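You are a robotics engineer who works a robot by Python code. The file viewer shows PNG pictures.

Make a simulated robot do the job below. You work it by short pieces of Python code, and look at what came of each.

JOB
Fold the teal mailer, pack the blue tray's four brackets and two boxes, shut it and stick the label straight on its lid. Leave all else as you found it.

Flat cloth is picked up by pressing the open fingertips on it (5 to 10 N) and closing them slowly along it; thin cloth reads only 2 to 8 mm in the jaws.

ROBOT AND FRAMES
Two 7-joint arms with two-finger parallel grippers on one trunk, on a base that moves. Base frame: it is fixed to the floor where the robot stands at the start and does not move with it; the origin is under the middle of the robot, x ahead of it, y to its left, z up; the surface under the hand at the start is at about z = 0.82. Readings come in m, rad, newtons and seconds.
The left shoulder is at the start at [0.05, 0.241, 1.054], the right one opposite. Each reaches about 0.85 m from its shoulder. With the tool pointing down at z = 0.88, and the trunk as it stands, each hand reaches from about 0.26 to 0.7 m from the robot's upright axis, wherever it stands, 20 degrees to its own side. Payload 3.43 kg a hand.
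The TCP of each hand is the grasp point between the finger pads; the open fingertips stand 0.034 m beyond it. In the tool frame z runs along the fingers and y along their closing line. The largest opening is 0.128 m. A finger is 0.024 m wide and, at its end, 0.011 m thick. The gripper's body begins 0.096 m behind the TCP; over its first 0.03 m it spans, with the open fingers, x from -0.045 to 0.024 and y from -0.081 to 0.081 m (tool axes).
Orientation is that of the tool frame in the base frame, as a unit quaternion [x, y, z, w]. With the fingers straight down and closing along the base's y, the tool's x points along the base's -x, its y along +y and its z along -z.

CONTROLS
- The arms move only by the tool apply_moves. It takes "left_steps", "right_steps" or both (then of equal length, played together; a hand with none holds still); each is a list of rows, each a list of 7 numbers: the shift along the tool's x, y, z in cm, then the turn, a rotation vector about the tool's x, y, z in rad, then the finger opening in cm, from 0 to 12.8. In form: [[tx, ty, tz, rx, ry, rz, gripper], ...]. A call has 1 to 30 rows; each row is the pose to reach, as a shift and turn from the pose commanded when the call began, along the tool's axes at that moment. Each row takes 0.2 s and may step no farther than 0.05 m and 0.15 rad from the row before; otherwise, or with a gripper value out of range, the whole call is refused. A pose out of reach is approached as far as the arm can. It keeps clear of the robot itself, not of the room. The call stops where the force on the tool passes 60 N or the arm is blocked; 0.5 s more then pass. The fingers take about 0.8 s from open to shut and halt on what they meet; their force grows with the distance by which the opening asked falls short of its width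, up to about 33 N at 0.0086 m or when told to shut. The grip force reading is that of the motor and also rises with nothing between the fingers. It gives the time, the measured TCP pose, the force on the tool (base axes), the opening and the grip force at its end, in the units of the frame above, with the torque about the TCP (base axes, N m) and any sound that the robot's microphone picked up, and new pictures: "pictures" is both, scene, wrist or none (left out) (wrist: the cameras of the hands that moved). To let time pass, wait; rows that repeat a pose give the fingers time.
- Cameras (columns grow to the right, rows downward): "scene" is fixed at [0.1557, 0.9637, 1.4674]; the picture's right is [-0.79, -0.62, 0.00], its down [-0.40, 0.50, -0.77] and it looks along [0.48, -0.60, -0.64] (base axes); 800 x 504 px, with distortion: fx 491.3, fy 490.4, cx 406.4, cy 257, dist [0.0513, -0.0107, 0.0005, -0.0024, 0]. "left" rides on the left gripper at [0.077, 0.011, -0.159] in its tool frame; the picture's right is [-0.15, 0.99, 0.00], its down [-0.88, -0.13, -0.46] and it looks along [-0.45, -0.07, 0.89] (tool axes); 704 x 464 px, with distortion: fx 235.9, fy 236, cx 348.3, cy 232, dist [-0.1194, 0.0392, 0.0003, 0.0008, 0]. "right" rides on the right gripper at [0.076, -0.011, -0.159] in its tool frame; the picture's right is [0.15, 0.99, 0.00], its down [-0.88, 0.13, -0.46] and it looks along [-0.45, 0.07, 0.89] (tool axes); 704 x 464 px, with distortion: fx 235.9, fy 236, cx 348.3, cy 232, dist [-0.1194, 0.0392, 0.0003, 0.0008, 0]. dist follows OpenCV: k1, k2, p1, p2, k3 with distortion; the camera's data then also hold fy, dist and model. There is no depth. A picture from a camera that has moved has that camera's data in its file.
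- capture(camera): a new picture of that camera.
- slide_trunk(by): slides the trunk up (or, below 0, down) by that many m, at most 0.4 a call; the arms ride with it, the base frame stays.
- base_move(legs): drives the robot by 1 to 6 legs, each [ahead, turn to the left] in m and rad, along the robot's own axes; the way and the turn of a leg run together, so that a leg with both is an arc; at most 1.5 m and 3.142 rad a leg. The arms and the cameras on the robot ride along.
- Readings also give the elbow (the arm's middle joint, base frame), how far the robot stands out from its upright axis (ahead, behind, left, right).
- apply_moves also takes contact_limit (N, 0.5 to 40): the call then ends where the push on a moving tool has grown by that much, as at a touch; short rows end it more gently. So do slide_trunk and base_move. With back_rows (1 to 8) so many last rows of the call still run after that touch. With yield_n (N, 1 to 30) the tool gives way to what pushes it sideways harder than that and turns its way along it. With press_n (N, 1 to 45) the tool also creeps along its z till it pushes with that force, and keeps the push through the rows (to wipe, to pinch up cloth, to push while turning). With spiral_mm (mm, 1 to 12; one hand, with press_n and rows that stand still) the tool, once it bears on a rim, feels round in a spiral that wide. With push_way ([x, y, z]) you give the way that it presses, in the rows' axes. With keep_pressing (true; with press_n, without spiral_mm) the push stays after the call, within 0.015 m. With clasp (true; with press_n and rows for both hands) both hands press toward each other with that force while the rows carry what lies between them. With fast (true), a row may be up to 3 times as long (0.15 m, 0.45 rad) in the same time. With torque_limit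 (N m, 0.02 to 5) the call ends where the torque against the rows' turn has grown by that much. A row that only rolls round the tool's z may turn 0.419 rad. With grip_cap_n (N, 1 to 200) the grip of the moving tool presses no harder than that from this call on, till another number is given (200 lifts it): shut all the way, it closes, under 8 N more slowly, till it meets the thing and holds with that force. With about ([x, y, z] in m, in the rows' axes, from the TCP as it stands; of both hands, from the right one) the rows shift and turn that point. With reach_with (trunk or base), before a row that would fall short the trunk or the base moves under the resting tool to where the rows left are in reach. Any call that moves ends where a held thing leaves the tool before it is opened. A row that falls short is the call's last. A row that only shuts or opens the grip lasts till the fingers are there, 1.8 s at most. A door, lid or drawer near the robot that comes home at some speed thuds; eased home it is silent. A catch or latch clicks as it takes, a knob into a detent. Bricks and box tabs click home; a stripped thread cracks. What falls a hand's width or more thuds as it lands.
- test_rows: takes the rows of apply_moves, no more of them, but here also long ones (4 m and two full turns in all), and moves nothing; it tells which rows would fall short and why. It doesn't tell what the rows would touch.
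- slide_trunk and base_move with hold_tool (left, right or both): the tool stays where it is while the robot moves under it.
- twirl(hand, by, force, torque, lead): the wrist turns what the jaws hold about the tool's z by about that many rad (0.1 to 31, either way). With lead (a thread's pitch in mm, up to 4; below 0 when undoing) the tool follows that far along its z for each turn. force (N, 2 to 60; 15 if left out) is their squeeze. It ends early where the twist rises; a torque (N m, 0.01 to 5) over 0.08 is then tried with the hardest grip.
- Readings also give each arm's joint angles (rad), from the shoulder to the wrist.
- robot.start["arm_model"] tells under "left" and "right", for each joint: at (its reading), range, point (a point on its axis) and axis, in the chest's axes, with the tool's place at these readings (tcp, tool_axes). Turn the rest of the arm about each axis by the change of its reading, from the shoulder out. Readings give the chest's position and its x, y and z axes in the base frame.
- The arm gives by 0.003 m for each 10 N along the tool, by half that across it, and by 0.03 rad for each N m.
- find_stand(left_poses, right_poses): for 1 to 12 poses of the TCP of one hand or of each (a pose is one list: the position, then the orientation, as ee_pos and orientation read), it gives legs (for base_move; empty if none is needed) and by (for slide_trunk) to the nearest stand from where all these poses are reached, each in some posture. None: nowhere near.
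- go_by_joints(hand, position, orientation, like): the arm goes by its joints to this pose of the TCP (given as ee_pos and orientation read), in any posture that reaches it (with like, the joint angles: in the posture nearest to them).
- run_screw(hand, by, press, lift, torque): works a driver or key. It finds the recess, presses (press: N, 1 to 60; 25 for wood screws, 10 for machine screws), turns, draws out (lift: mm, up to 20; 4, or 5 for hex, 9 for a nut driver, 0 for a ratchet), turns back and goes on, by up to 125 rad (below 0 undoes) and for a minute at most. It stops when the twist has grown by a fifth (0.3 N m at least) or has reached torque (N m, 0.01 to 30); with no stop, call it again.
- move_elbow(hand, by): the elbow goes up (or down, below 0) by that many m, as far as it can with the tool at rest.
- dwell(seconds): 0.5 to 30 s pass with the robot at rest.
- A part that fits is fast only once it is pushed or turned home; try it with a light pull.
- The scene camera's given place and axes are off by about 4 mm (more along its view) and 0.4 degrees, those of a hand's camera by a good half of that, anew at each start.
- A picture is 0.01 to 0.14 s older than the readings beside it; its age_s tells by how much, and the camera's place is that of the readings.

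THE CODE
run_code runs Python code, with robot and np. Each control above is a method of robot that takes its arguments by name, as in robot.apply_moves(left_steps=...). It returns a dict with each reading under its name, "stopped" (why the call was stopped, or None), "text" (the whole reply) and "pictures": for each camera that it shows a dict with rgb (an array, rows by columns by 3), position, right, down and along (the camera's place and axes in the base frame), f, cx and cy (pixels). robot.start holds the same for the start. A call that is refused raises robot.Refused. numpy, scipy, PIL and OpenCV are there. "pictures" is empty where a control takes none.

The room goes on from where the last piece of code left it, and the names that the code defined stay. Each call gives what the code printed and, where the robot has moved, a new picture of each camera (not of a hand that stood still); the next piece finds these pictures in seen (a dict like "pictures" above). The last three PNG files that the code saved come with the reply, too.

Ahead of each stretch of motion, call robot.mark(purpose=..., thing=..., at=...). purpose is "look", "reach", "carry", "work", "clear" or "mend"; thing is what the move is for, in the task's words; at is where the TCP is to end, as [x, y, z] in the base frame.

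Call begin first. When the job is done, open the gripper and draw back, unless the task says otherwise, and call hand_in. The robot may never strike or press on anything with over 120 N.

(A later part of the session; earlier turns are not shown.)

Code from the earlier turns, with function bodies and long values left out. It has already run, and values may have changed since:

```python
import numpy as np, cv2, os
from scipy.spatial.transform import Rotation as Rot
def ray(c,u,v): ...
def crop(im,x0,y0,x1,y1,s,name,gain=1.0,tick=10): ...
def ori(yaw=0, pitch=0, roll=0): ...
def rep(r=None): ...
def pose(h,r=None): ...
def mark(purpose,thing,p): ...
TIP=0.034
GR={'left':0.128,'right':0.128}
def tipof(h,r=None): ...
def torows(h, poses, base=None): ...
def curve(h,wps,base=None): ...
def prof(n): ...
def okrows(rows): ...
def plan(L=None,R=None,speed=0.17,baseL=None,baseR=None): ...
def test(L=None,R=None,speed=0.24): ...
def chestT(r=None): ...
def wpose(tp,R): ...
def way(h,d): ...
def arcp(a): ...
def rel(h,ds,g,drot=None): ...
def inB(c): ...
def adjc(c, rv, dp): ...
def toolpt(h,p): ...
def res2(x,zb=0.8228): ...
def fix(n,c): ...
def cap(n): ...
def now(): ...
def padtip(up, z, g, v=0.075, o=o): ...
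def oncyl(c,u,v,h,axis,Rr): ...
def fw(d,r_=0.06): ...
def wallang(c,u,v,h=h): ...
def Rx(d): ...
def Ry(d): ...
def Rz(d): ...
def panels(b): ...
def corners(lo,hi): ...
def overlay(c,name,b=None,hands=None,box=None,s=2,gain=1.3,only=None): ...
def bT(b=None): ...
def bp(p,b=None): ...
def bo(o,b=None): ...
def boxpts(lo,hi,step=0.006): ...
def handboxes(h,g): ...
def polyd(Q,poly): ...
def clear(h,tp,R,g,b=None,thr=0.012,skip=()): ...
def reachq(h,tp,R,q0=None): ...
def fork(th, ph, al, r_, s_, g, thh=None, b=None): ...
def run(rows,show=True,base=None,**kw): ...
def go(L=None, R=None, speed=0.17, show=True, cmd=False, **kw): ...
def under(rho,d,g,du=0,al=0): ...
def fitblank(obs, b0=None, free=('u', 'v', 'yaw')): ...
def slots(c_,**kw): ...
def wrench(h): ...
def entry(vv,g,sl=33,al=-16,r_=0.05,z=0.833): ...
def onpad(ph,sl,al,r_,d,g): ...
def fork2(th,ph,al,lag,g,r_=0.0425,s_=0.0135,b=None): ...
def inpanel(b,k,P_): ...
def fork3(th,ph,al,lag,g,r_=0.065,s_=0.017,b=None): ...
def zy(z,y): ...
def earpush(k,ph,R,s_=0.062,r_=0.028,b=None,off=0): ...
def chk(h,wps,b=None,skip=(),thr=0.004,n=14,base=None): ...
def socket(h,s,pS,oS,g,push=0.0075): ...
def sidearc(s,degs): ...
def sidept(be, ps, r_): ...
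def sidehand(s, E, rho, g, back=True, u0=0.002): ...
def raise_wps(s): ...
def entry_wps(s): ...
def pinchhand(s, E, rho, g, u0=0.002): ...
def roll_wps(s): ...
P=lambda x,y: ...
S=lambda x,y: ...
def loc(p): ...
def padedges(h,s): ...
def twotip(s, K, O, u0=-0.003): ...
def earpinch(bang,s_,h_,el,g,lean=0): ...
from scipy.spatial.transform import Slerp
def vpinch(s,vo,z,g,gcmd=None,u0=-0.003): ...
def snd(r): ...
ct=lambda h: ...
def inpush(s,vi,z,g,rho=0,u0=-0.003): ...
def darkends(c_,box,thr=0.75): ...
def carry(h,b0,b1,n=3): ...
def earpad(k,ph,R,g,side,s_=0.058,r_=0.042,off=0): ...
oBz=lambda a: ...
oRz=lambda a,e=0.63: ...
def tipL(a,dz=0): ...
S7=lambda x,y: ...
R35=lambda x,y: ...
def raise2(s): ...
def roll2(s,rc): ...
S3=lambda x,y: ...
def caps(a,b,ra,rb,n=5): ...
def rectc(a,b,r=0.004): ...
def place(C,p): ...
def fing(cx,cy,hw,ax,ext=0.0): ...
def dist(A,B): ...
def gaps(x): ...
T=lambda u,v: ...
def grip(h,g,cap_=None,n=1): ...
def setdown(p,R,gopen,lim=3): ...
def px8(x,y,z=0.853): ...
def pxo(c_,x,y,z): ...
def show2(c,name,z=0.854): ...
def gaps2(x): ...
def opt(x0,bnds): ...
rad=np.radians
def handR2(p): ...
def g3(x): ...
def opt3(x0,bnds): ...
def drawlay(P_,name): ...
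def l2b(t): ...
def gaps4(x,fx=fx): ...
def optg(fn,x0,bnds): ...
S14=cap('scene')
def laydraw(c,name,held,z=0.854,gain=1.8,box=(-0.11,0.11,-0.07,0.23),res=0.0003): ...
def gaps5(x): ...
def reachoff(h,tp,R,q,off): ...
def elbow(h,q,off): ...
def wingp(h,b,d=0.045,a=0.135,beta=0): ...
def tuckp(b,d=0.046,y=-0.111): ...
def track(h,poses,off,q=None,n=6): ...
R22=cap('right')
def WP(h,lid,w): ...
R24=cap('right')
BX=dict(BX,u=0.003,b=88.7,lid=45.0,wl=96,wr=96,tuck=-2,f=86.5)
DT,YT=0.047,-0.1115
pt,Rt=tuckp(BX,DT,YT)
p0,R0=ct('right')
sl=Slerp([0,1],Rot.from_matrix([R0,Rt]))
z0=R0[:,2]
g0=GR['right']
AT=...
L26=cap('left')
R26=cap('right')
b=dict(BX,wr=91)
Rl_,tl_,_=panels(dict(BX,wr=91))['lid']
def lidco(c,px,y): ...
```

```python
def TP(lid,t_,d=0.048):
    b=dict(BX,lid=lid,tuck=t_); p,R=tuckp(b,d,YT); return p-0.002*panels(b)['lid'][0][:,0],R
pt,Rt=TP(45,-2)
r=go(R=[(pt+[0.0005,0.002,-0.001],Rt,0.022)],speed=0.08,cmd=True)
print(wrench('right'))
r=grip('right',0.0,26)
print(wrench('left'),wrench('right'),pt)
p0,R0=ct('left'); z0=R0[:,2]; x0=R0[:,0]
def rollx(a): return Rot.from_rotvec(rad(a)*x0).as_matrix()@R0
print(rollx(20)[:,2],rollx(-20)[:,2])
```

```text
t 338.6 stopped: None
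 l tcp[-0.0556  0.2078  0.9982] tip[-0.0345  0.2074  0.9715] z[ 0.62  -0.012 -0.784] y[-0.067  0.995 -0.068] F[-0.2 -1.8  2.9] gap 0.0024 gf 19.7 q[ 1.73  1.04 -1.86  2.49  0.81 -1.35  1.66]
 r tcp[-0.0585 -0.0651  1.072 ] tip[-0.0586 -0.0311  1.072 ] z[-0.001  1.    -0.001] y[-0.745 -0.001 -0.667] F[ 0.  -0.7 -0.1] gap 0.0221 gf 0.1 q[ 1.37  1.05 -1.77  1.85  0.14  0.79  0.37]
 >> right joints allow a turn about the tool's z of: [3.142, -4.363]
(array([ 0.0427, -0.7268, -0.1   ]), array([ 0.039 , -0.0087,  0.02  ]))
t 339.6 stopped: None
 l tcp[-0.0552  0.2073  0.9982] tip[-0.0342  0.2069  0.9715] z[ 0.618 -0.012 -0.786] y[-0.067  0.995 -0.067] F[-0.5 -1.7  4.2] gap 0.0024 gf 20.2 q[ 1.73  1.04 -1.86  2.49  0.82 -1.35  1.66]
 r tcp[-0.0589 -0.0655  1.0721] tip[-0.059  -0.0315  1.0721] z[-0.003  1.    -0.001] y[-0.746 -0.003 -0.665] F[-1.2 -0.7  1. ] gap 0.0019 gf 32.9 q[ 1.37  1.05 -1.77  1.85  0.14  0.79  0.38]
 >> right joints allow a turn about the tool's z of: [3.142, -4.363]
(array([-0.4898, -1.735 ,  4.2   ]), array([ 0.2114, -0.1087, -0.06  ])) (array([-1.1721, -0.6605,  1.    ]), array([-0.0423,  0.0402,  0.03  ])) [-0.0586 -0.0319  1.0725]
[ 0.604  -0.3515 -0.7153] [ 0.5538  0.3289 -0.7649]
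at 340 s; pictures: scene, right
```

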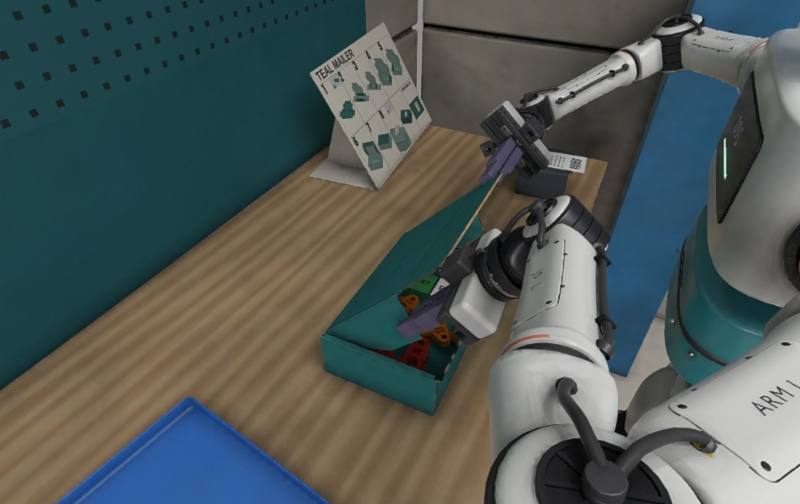

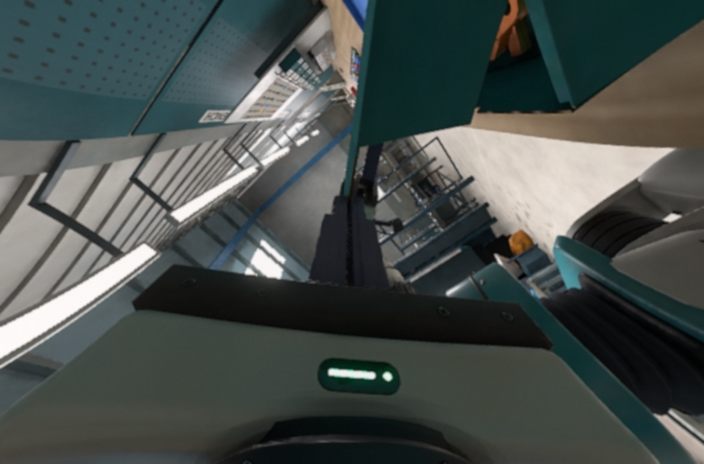

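```python
ea=panels(BX)['lid'][0][:,0]; ed=panels(BX)['lid'][0][:,2]
oPress=ori(0,12,0)
XL=[(p0+0.004*ea+[0,0.004,0],rollx(14),0.036),(p0+0.02*ea+[0,0.006,0],rollx(26),0.036),(p0+0.038*ea+[0,0.016,0],rollx(30),0.034),
    (p0+0.042*ea+[0.004,0.065,0.004],Rx(-22)@ori(0,30,0),0.02),(np.array([-0.045,0.285,1.04]),Rx(-10)@ori(0,18,0),0.005)]
g0=GR['left']; GR['left']=0.03
bb=dict(BX,wl=91,wr=91)
chk('left',XL,bb,thr=0.007,n=40)
test(L=XL)
GR['left']=g0
```

```text
0.02 [-0.034  0.208  0.972] ik 0.0057 []
0.05 [-0.034  0.208  0.972] ik 0.0067 []
0.08 [-0.034  0.209  0.972] ik 0.0072 []
0.1 [-0.035  0.21   0.972] ik 0.0075 []
0.12 [-0.035  0.21   0.972] ik 0.0074 []
0.15 [-0.035  0.211  0.972] ik 0.007 []
0.18 [-0.035  0.211  0.972] ik 0.0062 []
0.2 [-0.036  0.212  0.973] ik 0.0051 []
0.22 [-0.036  0.212  0.973] ik 0.0038 []
0.25 [-0.037  0.212  0.973] ik 0.0023 []
every row is in reach
at 340 s; pictures: scene
```

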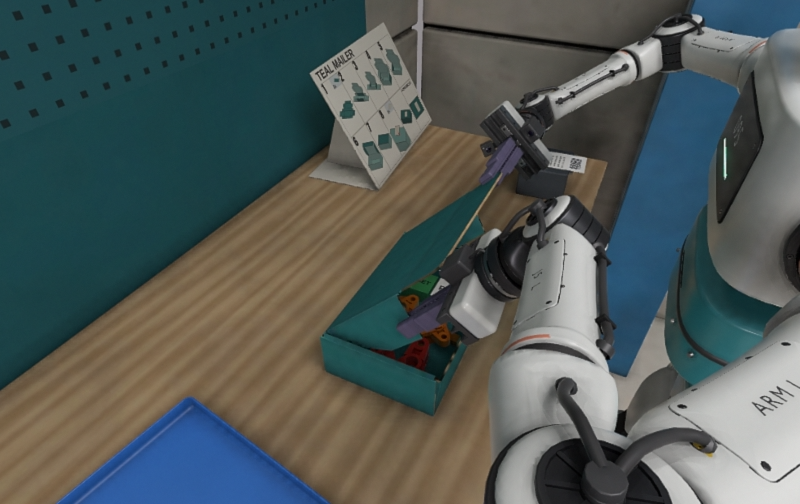

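```python
mark('clear','lid wing of the mailer',XL[-1][0]-TIP*XL[-1][1][:,2])
grip('left',0.03)
print(wrench('right'))
r=go(L=XL,speed=0.18,cmd=True)
print(wrench('right'))
S27=cap('scene'); L27=cap('left'); R27=cap('right')
overlay(L27,'b.png',bb,box=(0,30,450,330),s=3,gain=1.6,only=('lid','wl','wr','tuck','stl','str','f','sl'))
seqT=[(45,12),(46,26),(48,40),(50,54),(53,68),(55,82),(57,94),(59,100)]
test(R=[(*TP(l,t_),0.0) for l,t_ in seqT+[(64,100),(68,100),(71,99)]])
```

```text
t 340.8 stopped: None
 l tcp[-0.0557  0.2076  0.9982] tip[-0.0346  0.2072  0.9715] z[ 0.618 -0.013 -0.786] y[-0.066  0.995 -0.069] F[ 0.5 -0.2  0.5] gap 0.0302 gf 0.1 q[ 1.73  1.04 -1.86  2.49  0.82 -1.36  1.66]
 r tcp[-0.0594 -0.0647  1.0728] tip[-0.0595 -0.0307  1.0728] z[-0.004  1.    -0.001] y[-0.746 -0.004 -0.666] F[ 0.3 -0.9  2.1] gap 0.0018 gf 32.8 q[ 1.37  1.05 -1.77  1.84  0.14  0.79  0.37]
 >> left joints allow a turn about the tool's z of: [5.061, -1.396]
(array([ 0.3137, -0.8897,  2.1   ]), array([-0.0022, -0.0098,  0.08  ]))
t 344.4 stopped: None
 l tcp[-0.0541  0.2909  1.069 ] tip[-0.0435  0.2853  1.0372] z[ 0.311 -0.163 -0.937] y[ 0.     0.985 -0.171] F[-0.1  0.8  0.9] gap 0.0062 gf 0.1 q[ 1.88  1.32 -1.64  2.16  1.64 -1.39  0.87]
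 r tcp[-0.0595 -0.0646  1.0728] tip[-0.0595 -0.0306  1.0729] z[0.    1.    0.002] y[-0.743  0.001 -0.669] F[ 0.7 -0.9  1.8] gap 0.0018 gf 33.0 q[ 1.36  1.05 -1.77  1.84  0.14  0.79  0.37]
 >> left joints allow a turn about the tool's z of: [3.84, -2.094]
(array([ 0.7259, -0.8793,  1.8   ]), array([ 0.0032, -0.0315,  0.01  ]))
every row is in reach
at 344 s; pictures: scene, left, b.png
```

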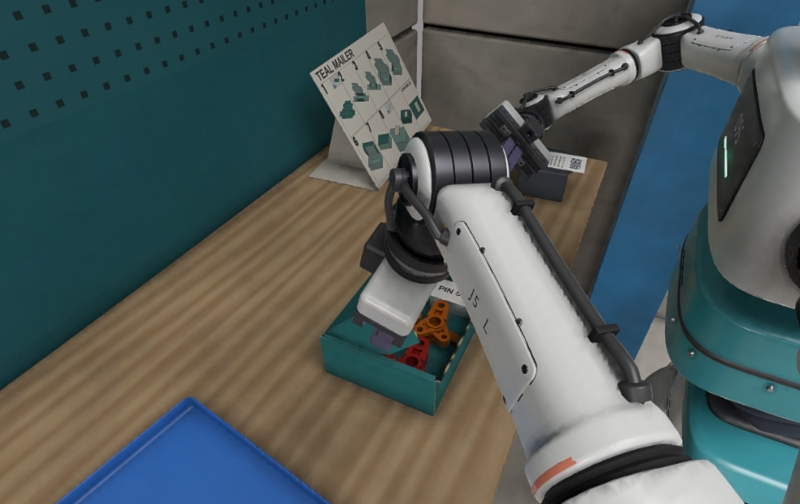

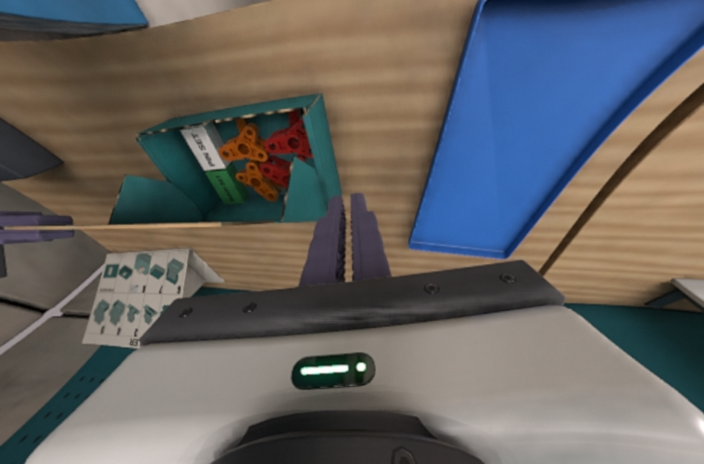

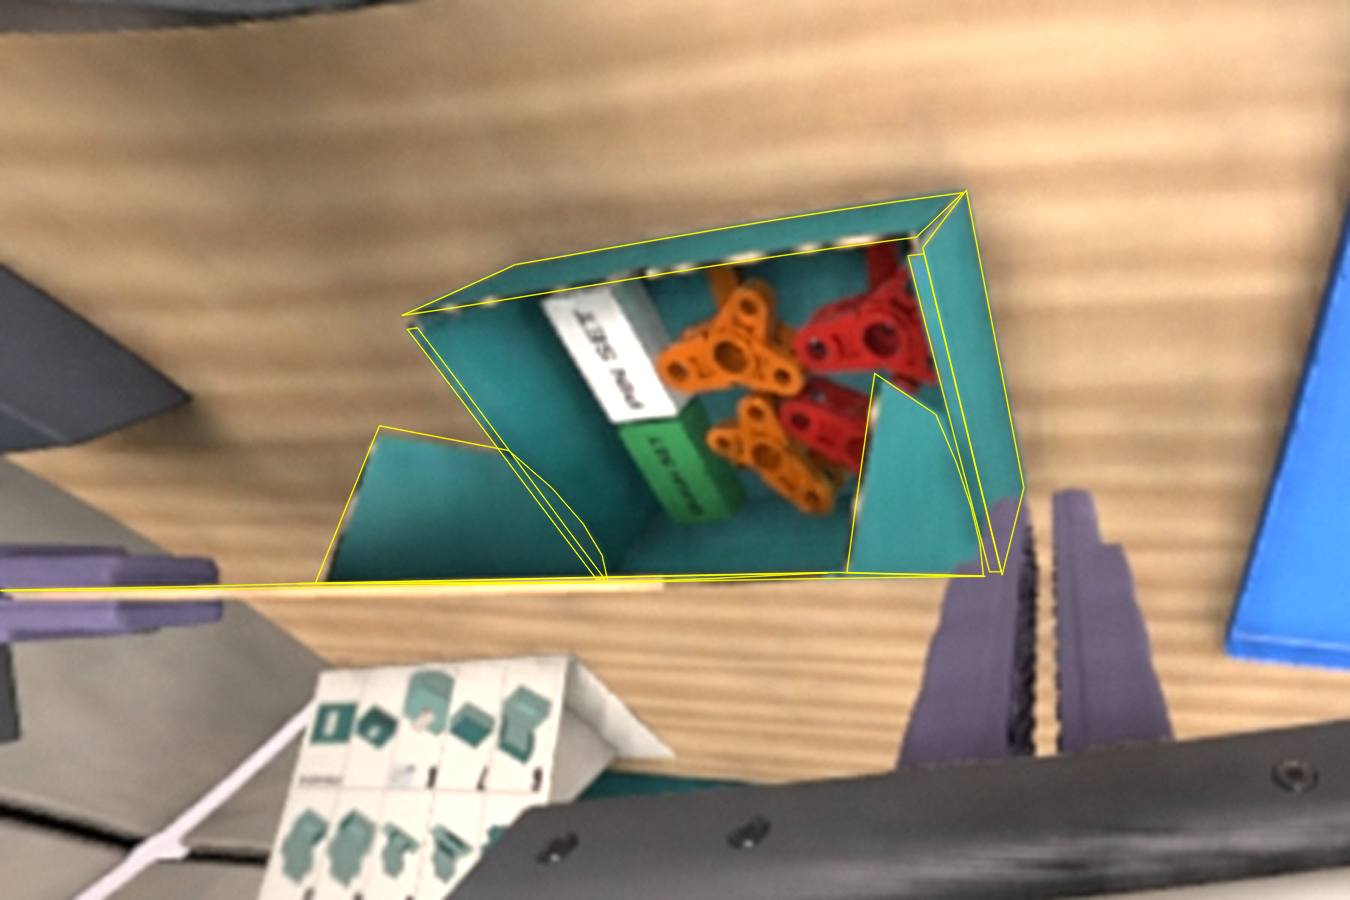

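```python
pe,Re=TP(59,100)
mark('work','tuck flap of the mailer',pe-TIP*Re[:,2])
r=go(R=[(*TP(l,t_),0.0) for l,t_ in seqT],speed=0.15,cmd=True)
print(wrench('right'),pe)
b=dict(BX,wl=91,wr=91,lid=59,tuck=100)
S28=cap('scene'); L28=cap('left'); R28=cap('right')
overlay(L28,'b.png',b,box=(60,40,380,260),s=4,gain=1.6,only=('lid','wl','wr','tuck','stl','str','f','sl'))
overlay(R28,'c.png',b,box=(200,0,600,300),s=3.3,gain=1.4,only=('lid','wl','wr','tuck','stl','str','f'))
overlay(S28,'a.png',b,box=(300,200,540,430),s=4,gain=1.5,only=('lid','wl','wr','tuck','b','sl','sr','f'))
```

```text
t 349.5 stopped: None
 l tcp[-0.0538  0.2907  1.0691] tip[-0.0433  0.2851  1.0373] z[ 0.308 -0.167 -0.937] y[ 0.003  0.985 -0.174] F[-0.7 -1.1 -0.5] gap 0.0062 gf 0.1 q[ 1.89  1.32 -1.63  2.15  1.65 -1.4   0.87]
 r tcp[-0.0753 -0.0658  0.9594] tip[-0.075  -0.0318  0.9594] z[0.008 1.    0.001] y[ 0.922 -0.007 -0.387] F[-0.1 -0.9  0.5] gap 0.0019 gf 33.7 q[ 0.78  0.96 -1.33  1.68 -0.17  0.86 -1.66]
 >> right joints allow a turn about the tool's z of: [5.236, -1.92]
(array([-0.0985, -0.9002,  0.5   ]), array([ 0.0697,  0.3123, -0.07  ])) [-0.0748 -0.0319  0.9583]
at 350 s; pictures: scene, right, b.png, c.png, a.png
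```

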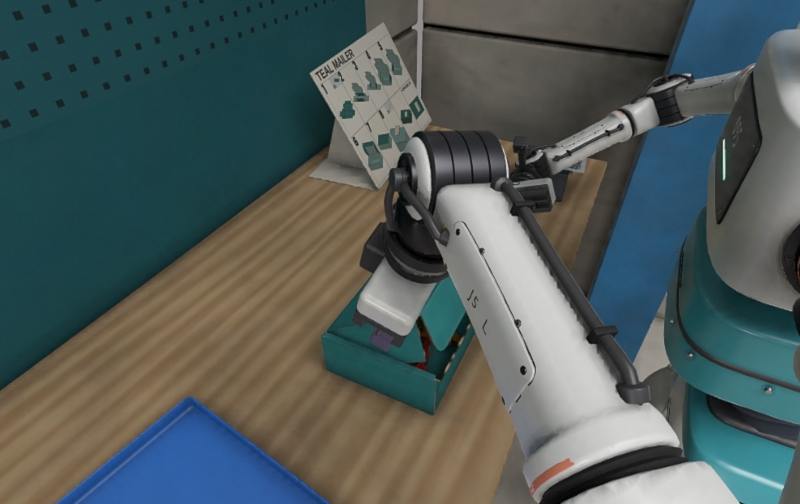

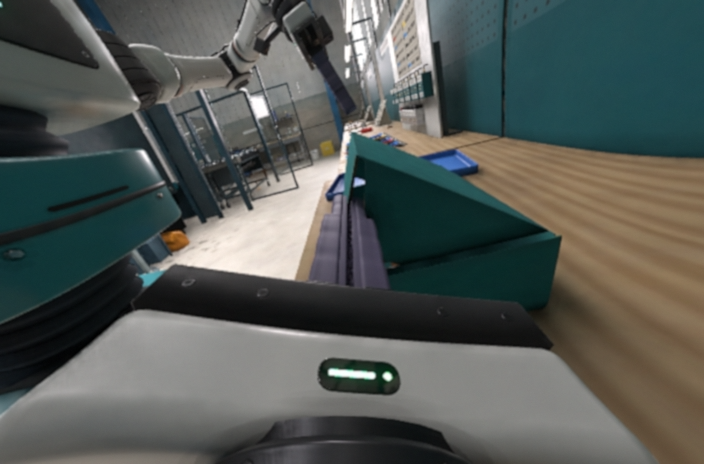

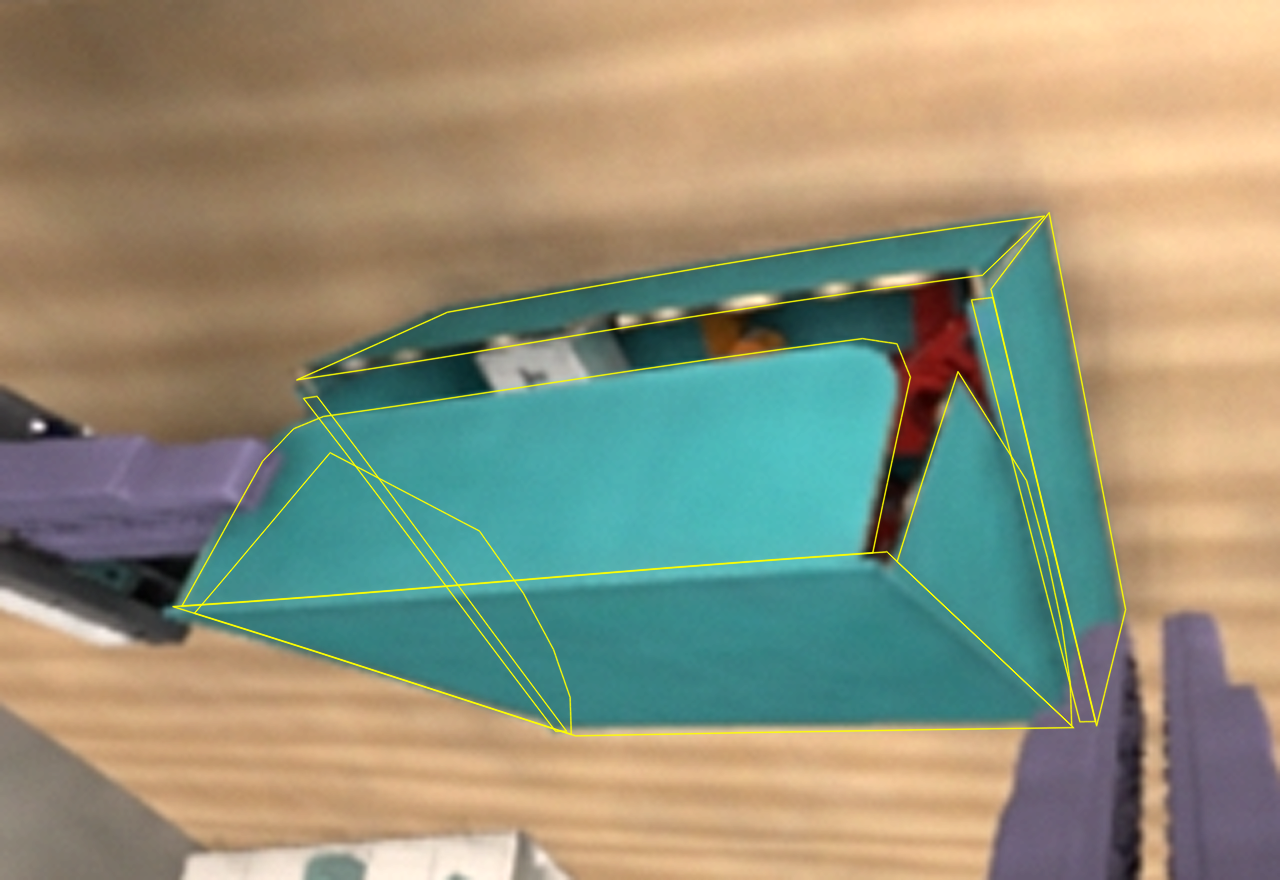

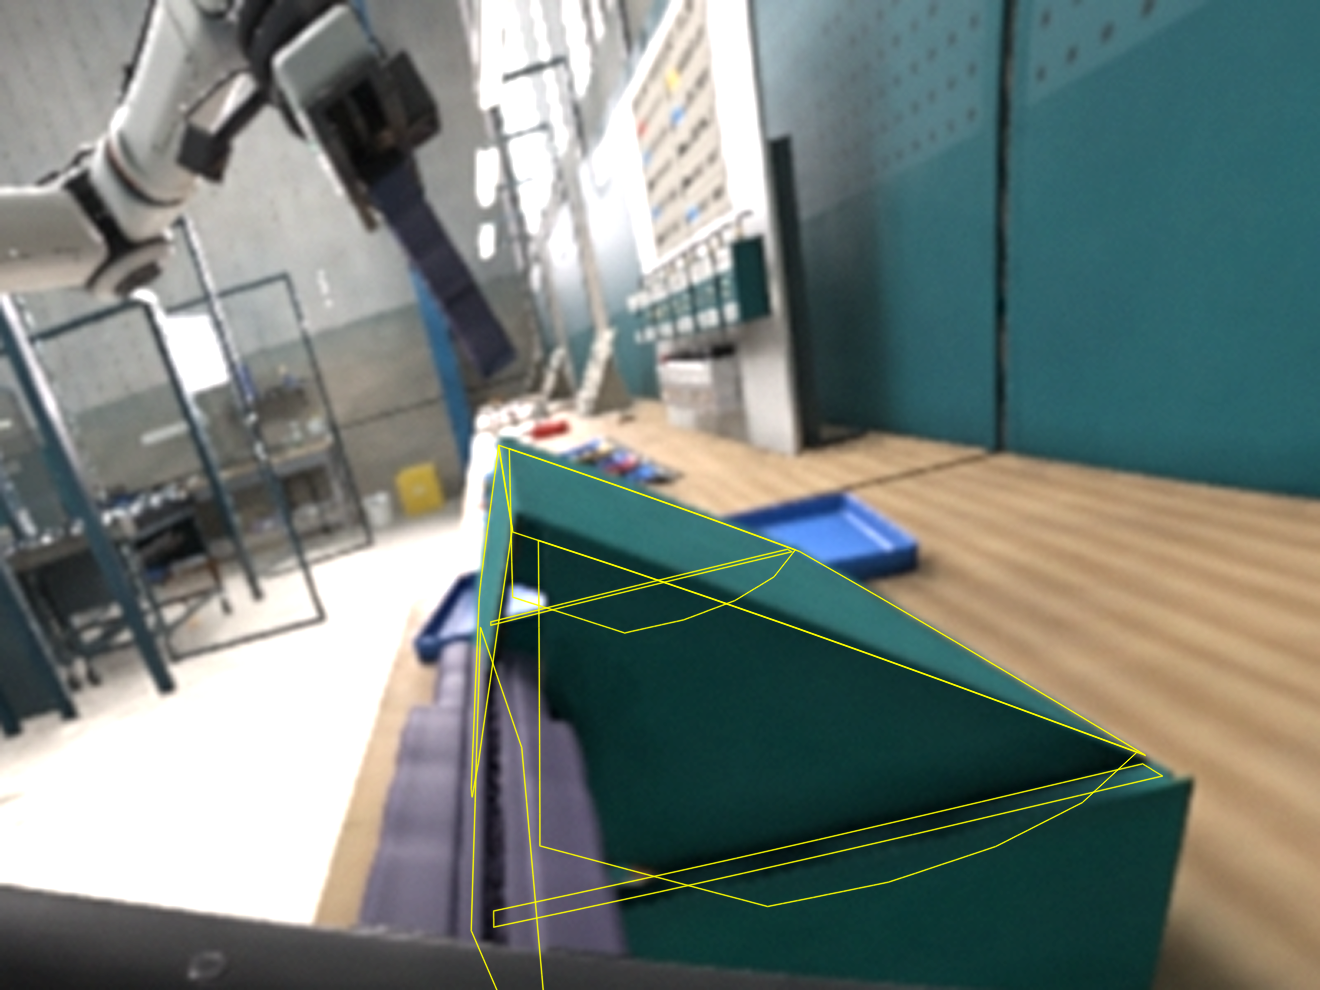

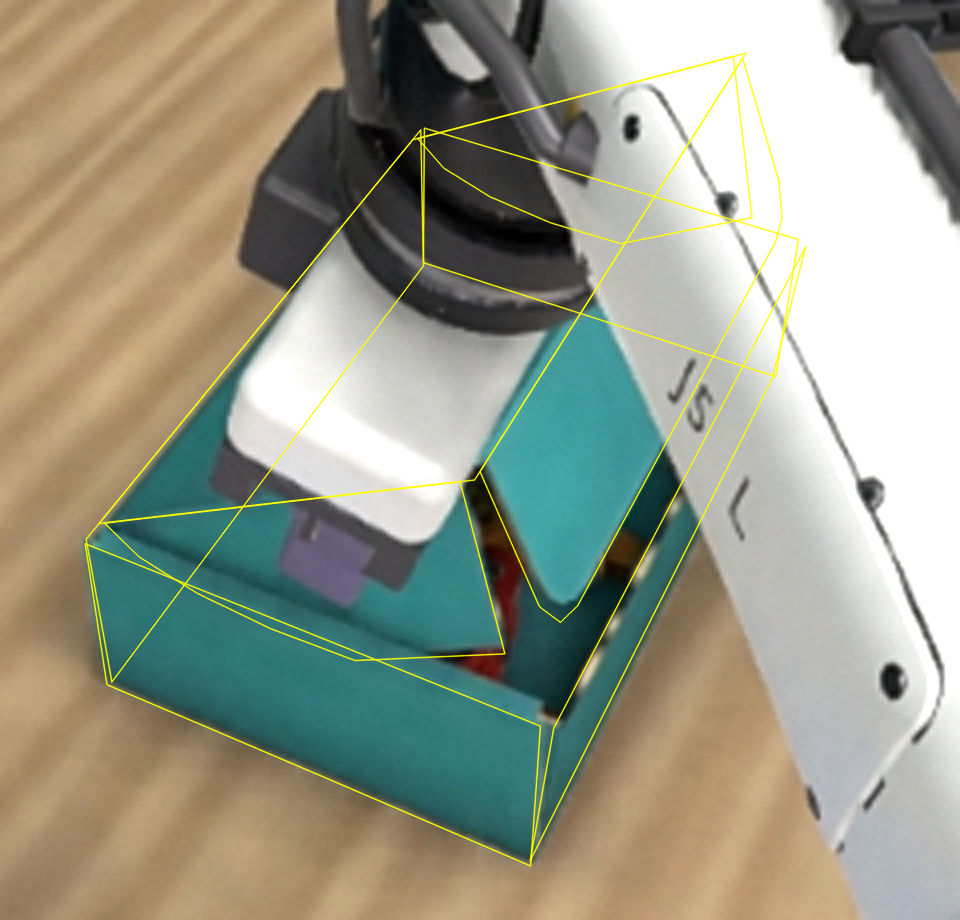

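```python
def lidtop(lid,a,y):
    R,t,_=panels(dict(BX,lid=lid))['lid']; return t+a*R[:,0]+y*R[:,1]-0.003*R[:,2]
oP=ori(0,0,0); AP,YP=0.158,0.012
def presspt(lid): return lidtop(lid,AP,YP)+[0.012,0,0]
hov=presspt(69.5)+[0,0,0.012]; print(hov)
WL=[([-0.04,0.21,1.03],ori(0,10,-5),0.0),([hov[0],0.125,1.01],oP,0.0),(hov,oP,0.0)]
WR=[(*TP(62,102),0.0),(*TP(66,102.5),0.0),(*TP(69.5,101.5),0.0)]
for l,t_ in((66,102.5),(69.5,101.5)):
    print(clear('right',*TP(l,t_),0.002,dict(BX,lid=l,tuck=t_,wl=91,wr=91),0.006,skip=('tuck',)))
test(L=WL,R=WR)
mark('work','tuck flap of the mailer',WR[-1][0]-TIP*WR[-1][1][:,2])
r=go(L=WL,R=WR,speed=0.12,cmd=True)
print(wrench('right'),wrench('left'),WR[-1][0])
b=dict(BX,wl=91,wr=91,lid=69.5,tuck=101.5)
S29=cap('scene'); L29=cap('left'); R29=cap('right')
crop(L29['rgb'],130,40,560,220,3,'b.png',1.6)
overlay(S29,'a.png',b,box=(300,200,540,430),s=4,gain=1.5,only=('lid','wl','tuck','sl','f'))
```

```text
[-0.0382  0.0916  0.9804]
[('tip+1', 'wr', 0), ('fin+1', 'wr', 3)]
[('tip+1', 'wr', 0), ('tip+1', 'str', 2), ('tip+1', 'tr', 5), ('fin+1', 'wr', 3), ('fin+1', 'sr', 4), ('fin+1', 'str', 1), ('fin+1', 'tr', 5), ('tip-1', 'str', 4), ('fin-1', 'str', 4)]
every row is in reach
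t 352.6 stopped: None
 l tcp[-0.0387  0.0911  1.014 ] tip[-0.0389  0.091   0.98  ] z[-0.004 -0.004 -1.   ] y[ 0.001  1.    -0.004] F[-0.3 -0.6 -0.2] gap 0.0004 gf 0.1 q[ 1.8   0.48 -1.73  1.75  1.77 -1.48  1.25]
 r tcp[-0.0809 -0.0663  0.9275] tip[-0.0808 -0.0323  0.9275] z[0.004 1.    0.001] y[ 0.981 -0.004 -0.196] F[0.1 0.8 0.5] gap 0.0019 gf 32.4 q[ 0.68  0.91 -1.28  1.61 -0.22  0.9  -1.9 ]
 >> left joints allow a turn about the tool's z of: [4.189, -1.745] | right joints allow a turn about the tool's z of: [5.585, -1.571]
(array([0.0767, 0.8026, 0.5   ]), array([-0.0006,  0.5022, -0.05  ])) (array([-0.3477, -0.6396, -0.2   ]), array([-0.0054,  0.0217,  0.05  ])) [-0.0801 -0.0319  0.9261]
at 353 s; pictures: scene, right, left, b.png, a.png
```

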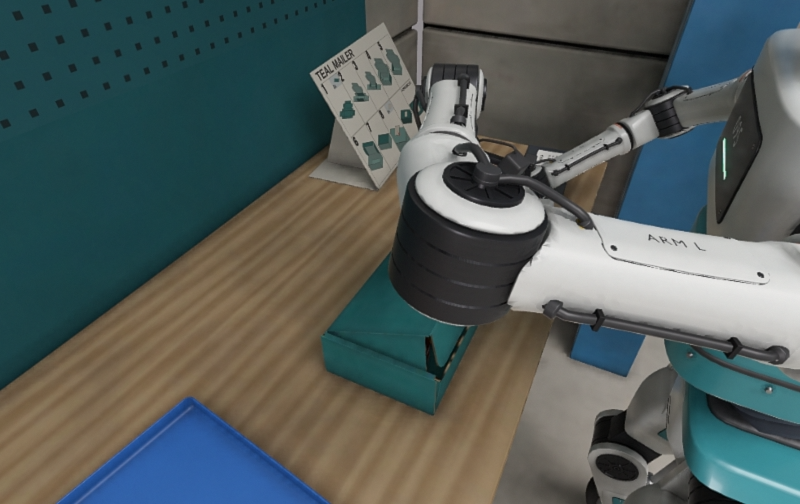

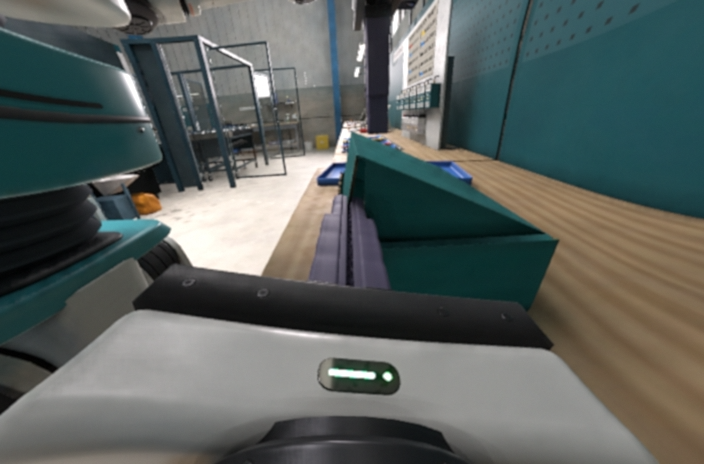

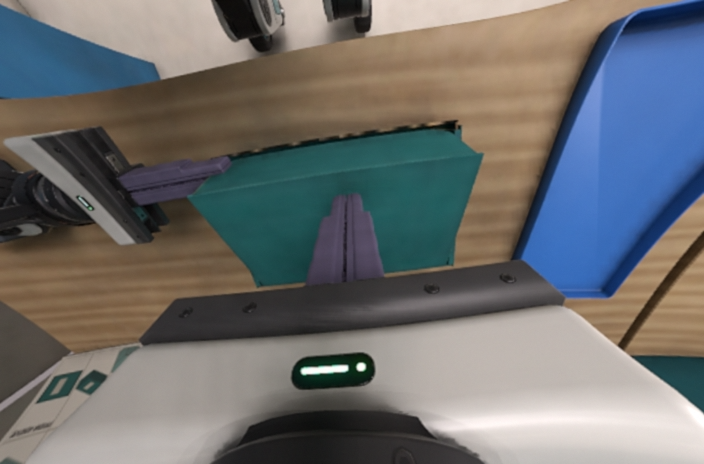

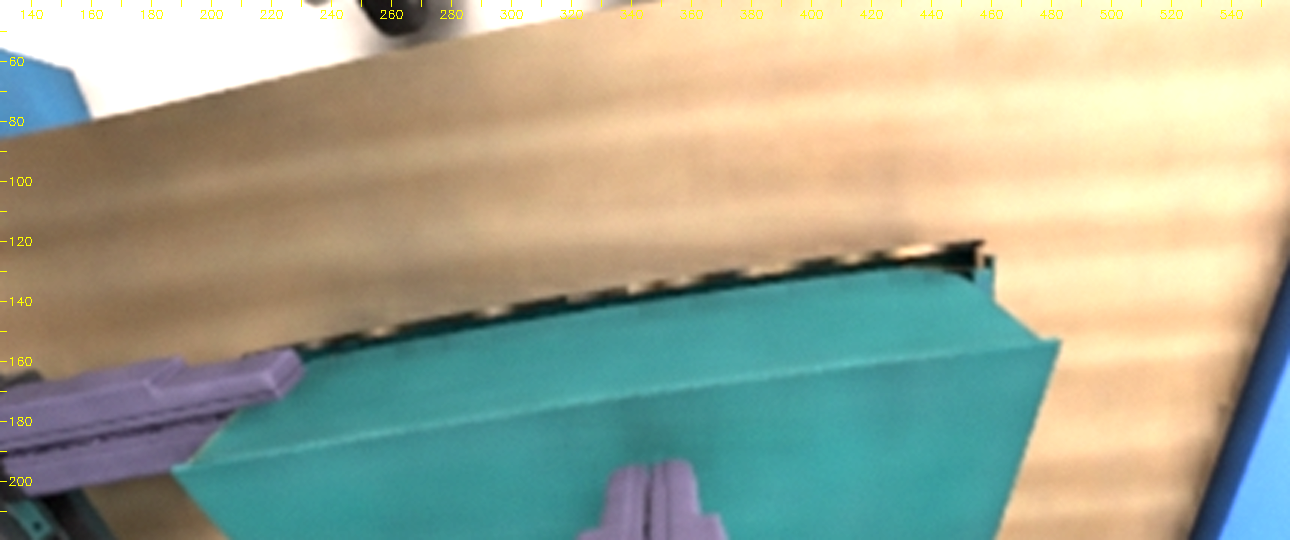

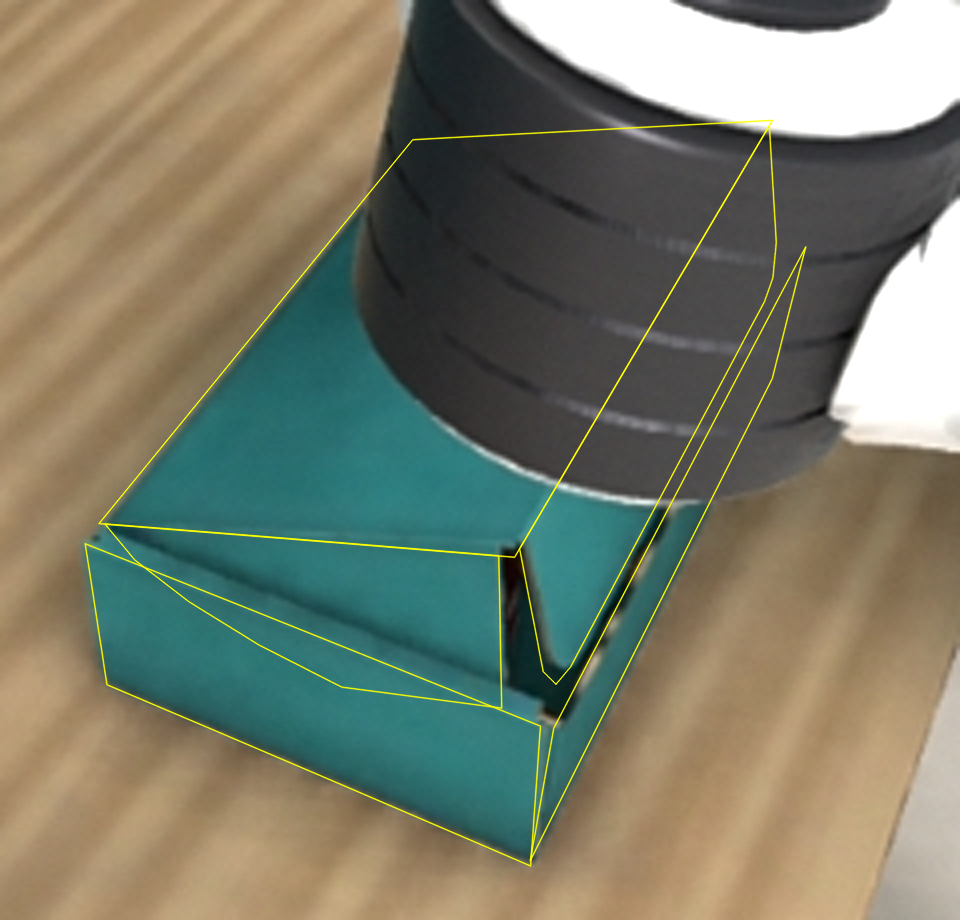

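```python
mark('reach','lid of the mailer',presspt(70.5)+[0,0,TIP])
r=go(L=[(presspt(70.5)+[0,0,0.001],oP,0.0)],R=[(*TP(70.5,100),0.0)],speed=0.025,cmd=True)
print(wrench('right'),wrench('left'),TP(70.5,100)[0],presspt(70.5))
b=dict(BX,wl=91,wr=91,lid=70.5,tuck=100)
S30=cap('scene'); L30=cap('left'); R30=cap('right')
crop(L30['rgb'],130,40,560,220,3,'b.png',1.6)
overlay(S30,'a.png',b,box=(400,300,480,400),s=9,gain=1.7,only=('lid','wl','tuck','sl','f'))
```

```text
t 353.5 stopped: None
 l tcp[-0.0385  0.0902  1.0026] tip[-0.0386  0.09    0.9686] z[-0.002 -0.004 -1.   ] y[-0.001  1.    -0.004] F[0.3 2.3 3.7] gap 0.0005 gf 0.2 q[ 1.78  0.48 -1.74  1.76  1.74 -1.46  1.25]
 r tcp[-0.0819 -0.0651  0.9261] tip[-0.0818 -0.0311  0.9261] z[0.003 1.    0.   ] y[ 0.981 -0.003 -0.195] F[ 0.6  1.  -0.2] gap 0.0019 gf 33.0 q[ 0.68  0.91 -1.28  1.61 -0.22  0.9  -1.9 ]
 >> left joints allow a turn about the tool's z of: [4.189, -1.745] | right joints allow a turn about the tool's z of: [5.585, -1.571]
(array([ 0.6301,  0.9864, -0.2   ]), array([ 0.1262,  0.3817, -0.03  ])) (array([0.3059, 2.2883, 3.7   ]), array([ 0.0369,  0.0737, -0.03  ])) [-0.0817 -0.0319  0.9233] [-0.0392  0.0916  0.9659]
at 354 s; pictures: scene, left, b.png, a.png
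```

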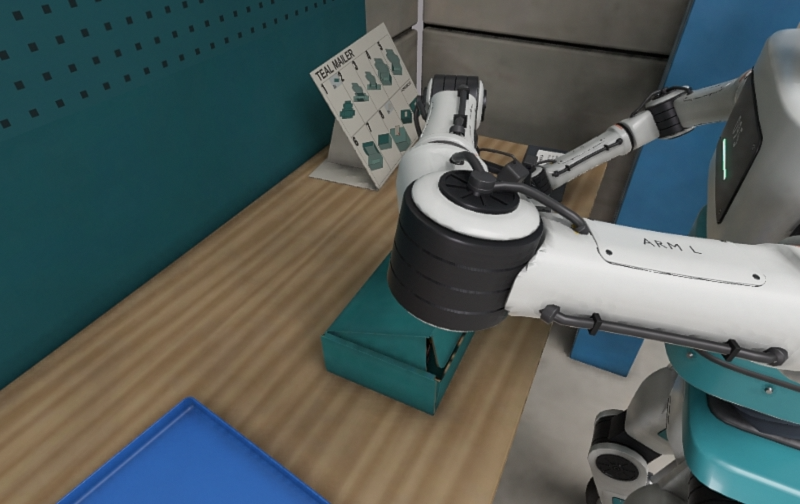

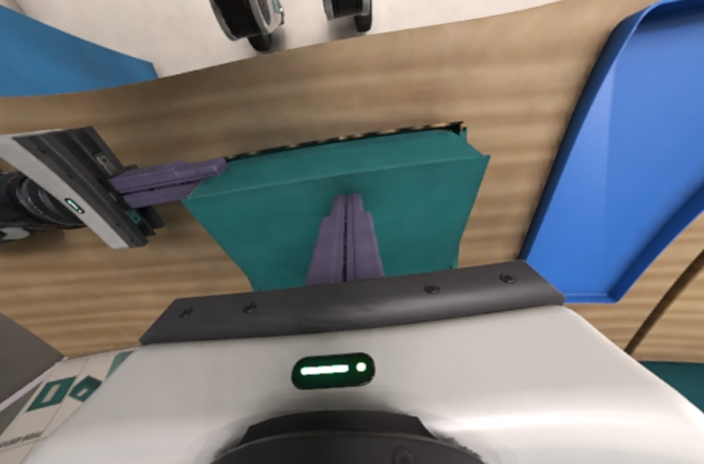

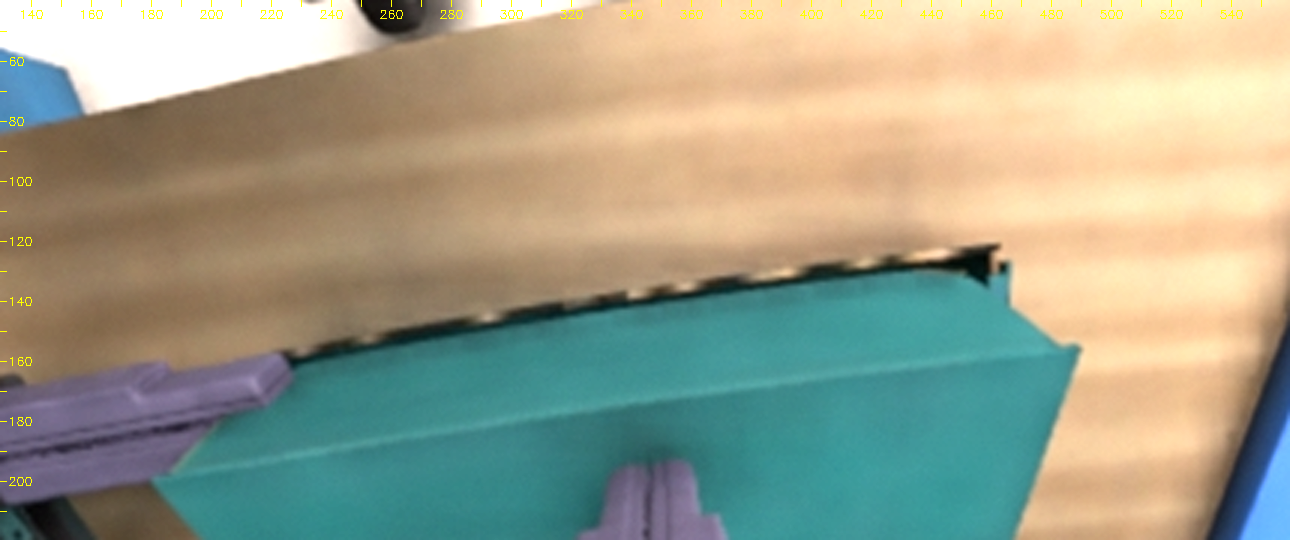

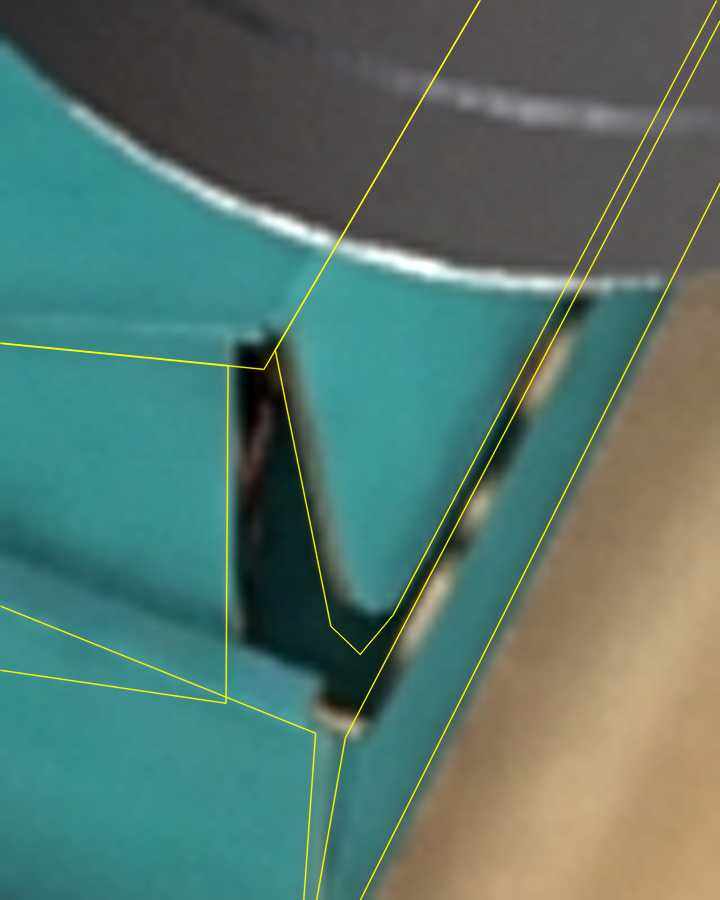

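```python
crop(R22['rgb'],90,25,230,165,7,'a.png',1.0)
crop(S14['rgb'],505,135,605,210,10,'b.png',1.2)
crop(R24['rgb'],505,195,630,295,8,'c.png',1.6)
```

```text
at 354 s; pictures: a.png, b.png, c.png
```

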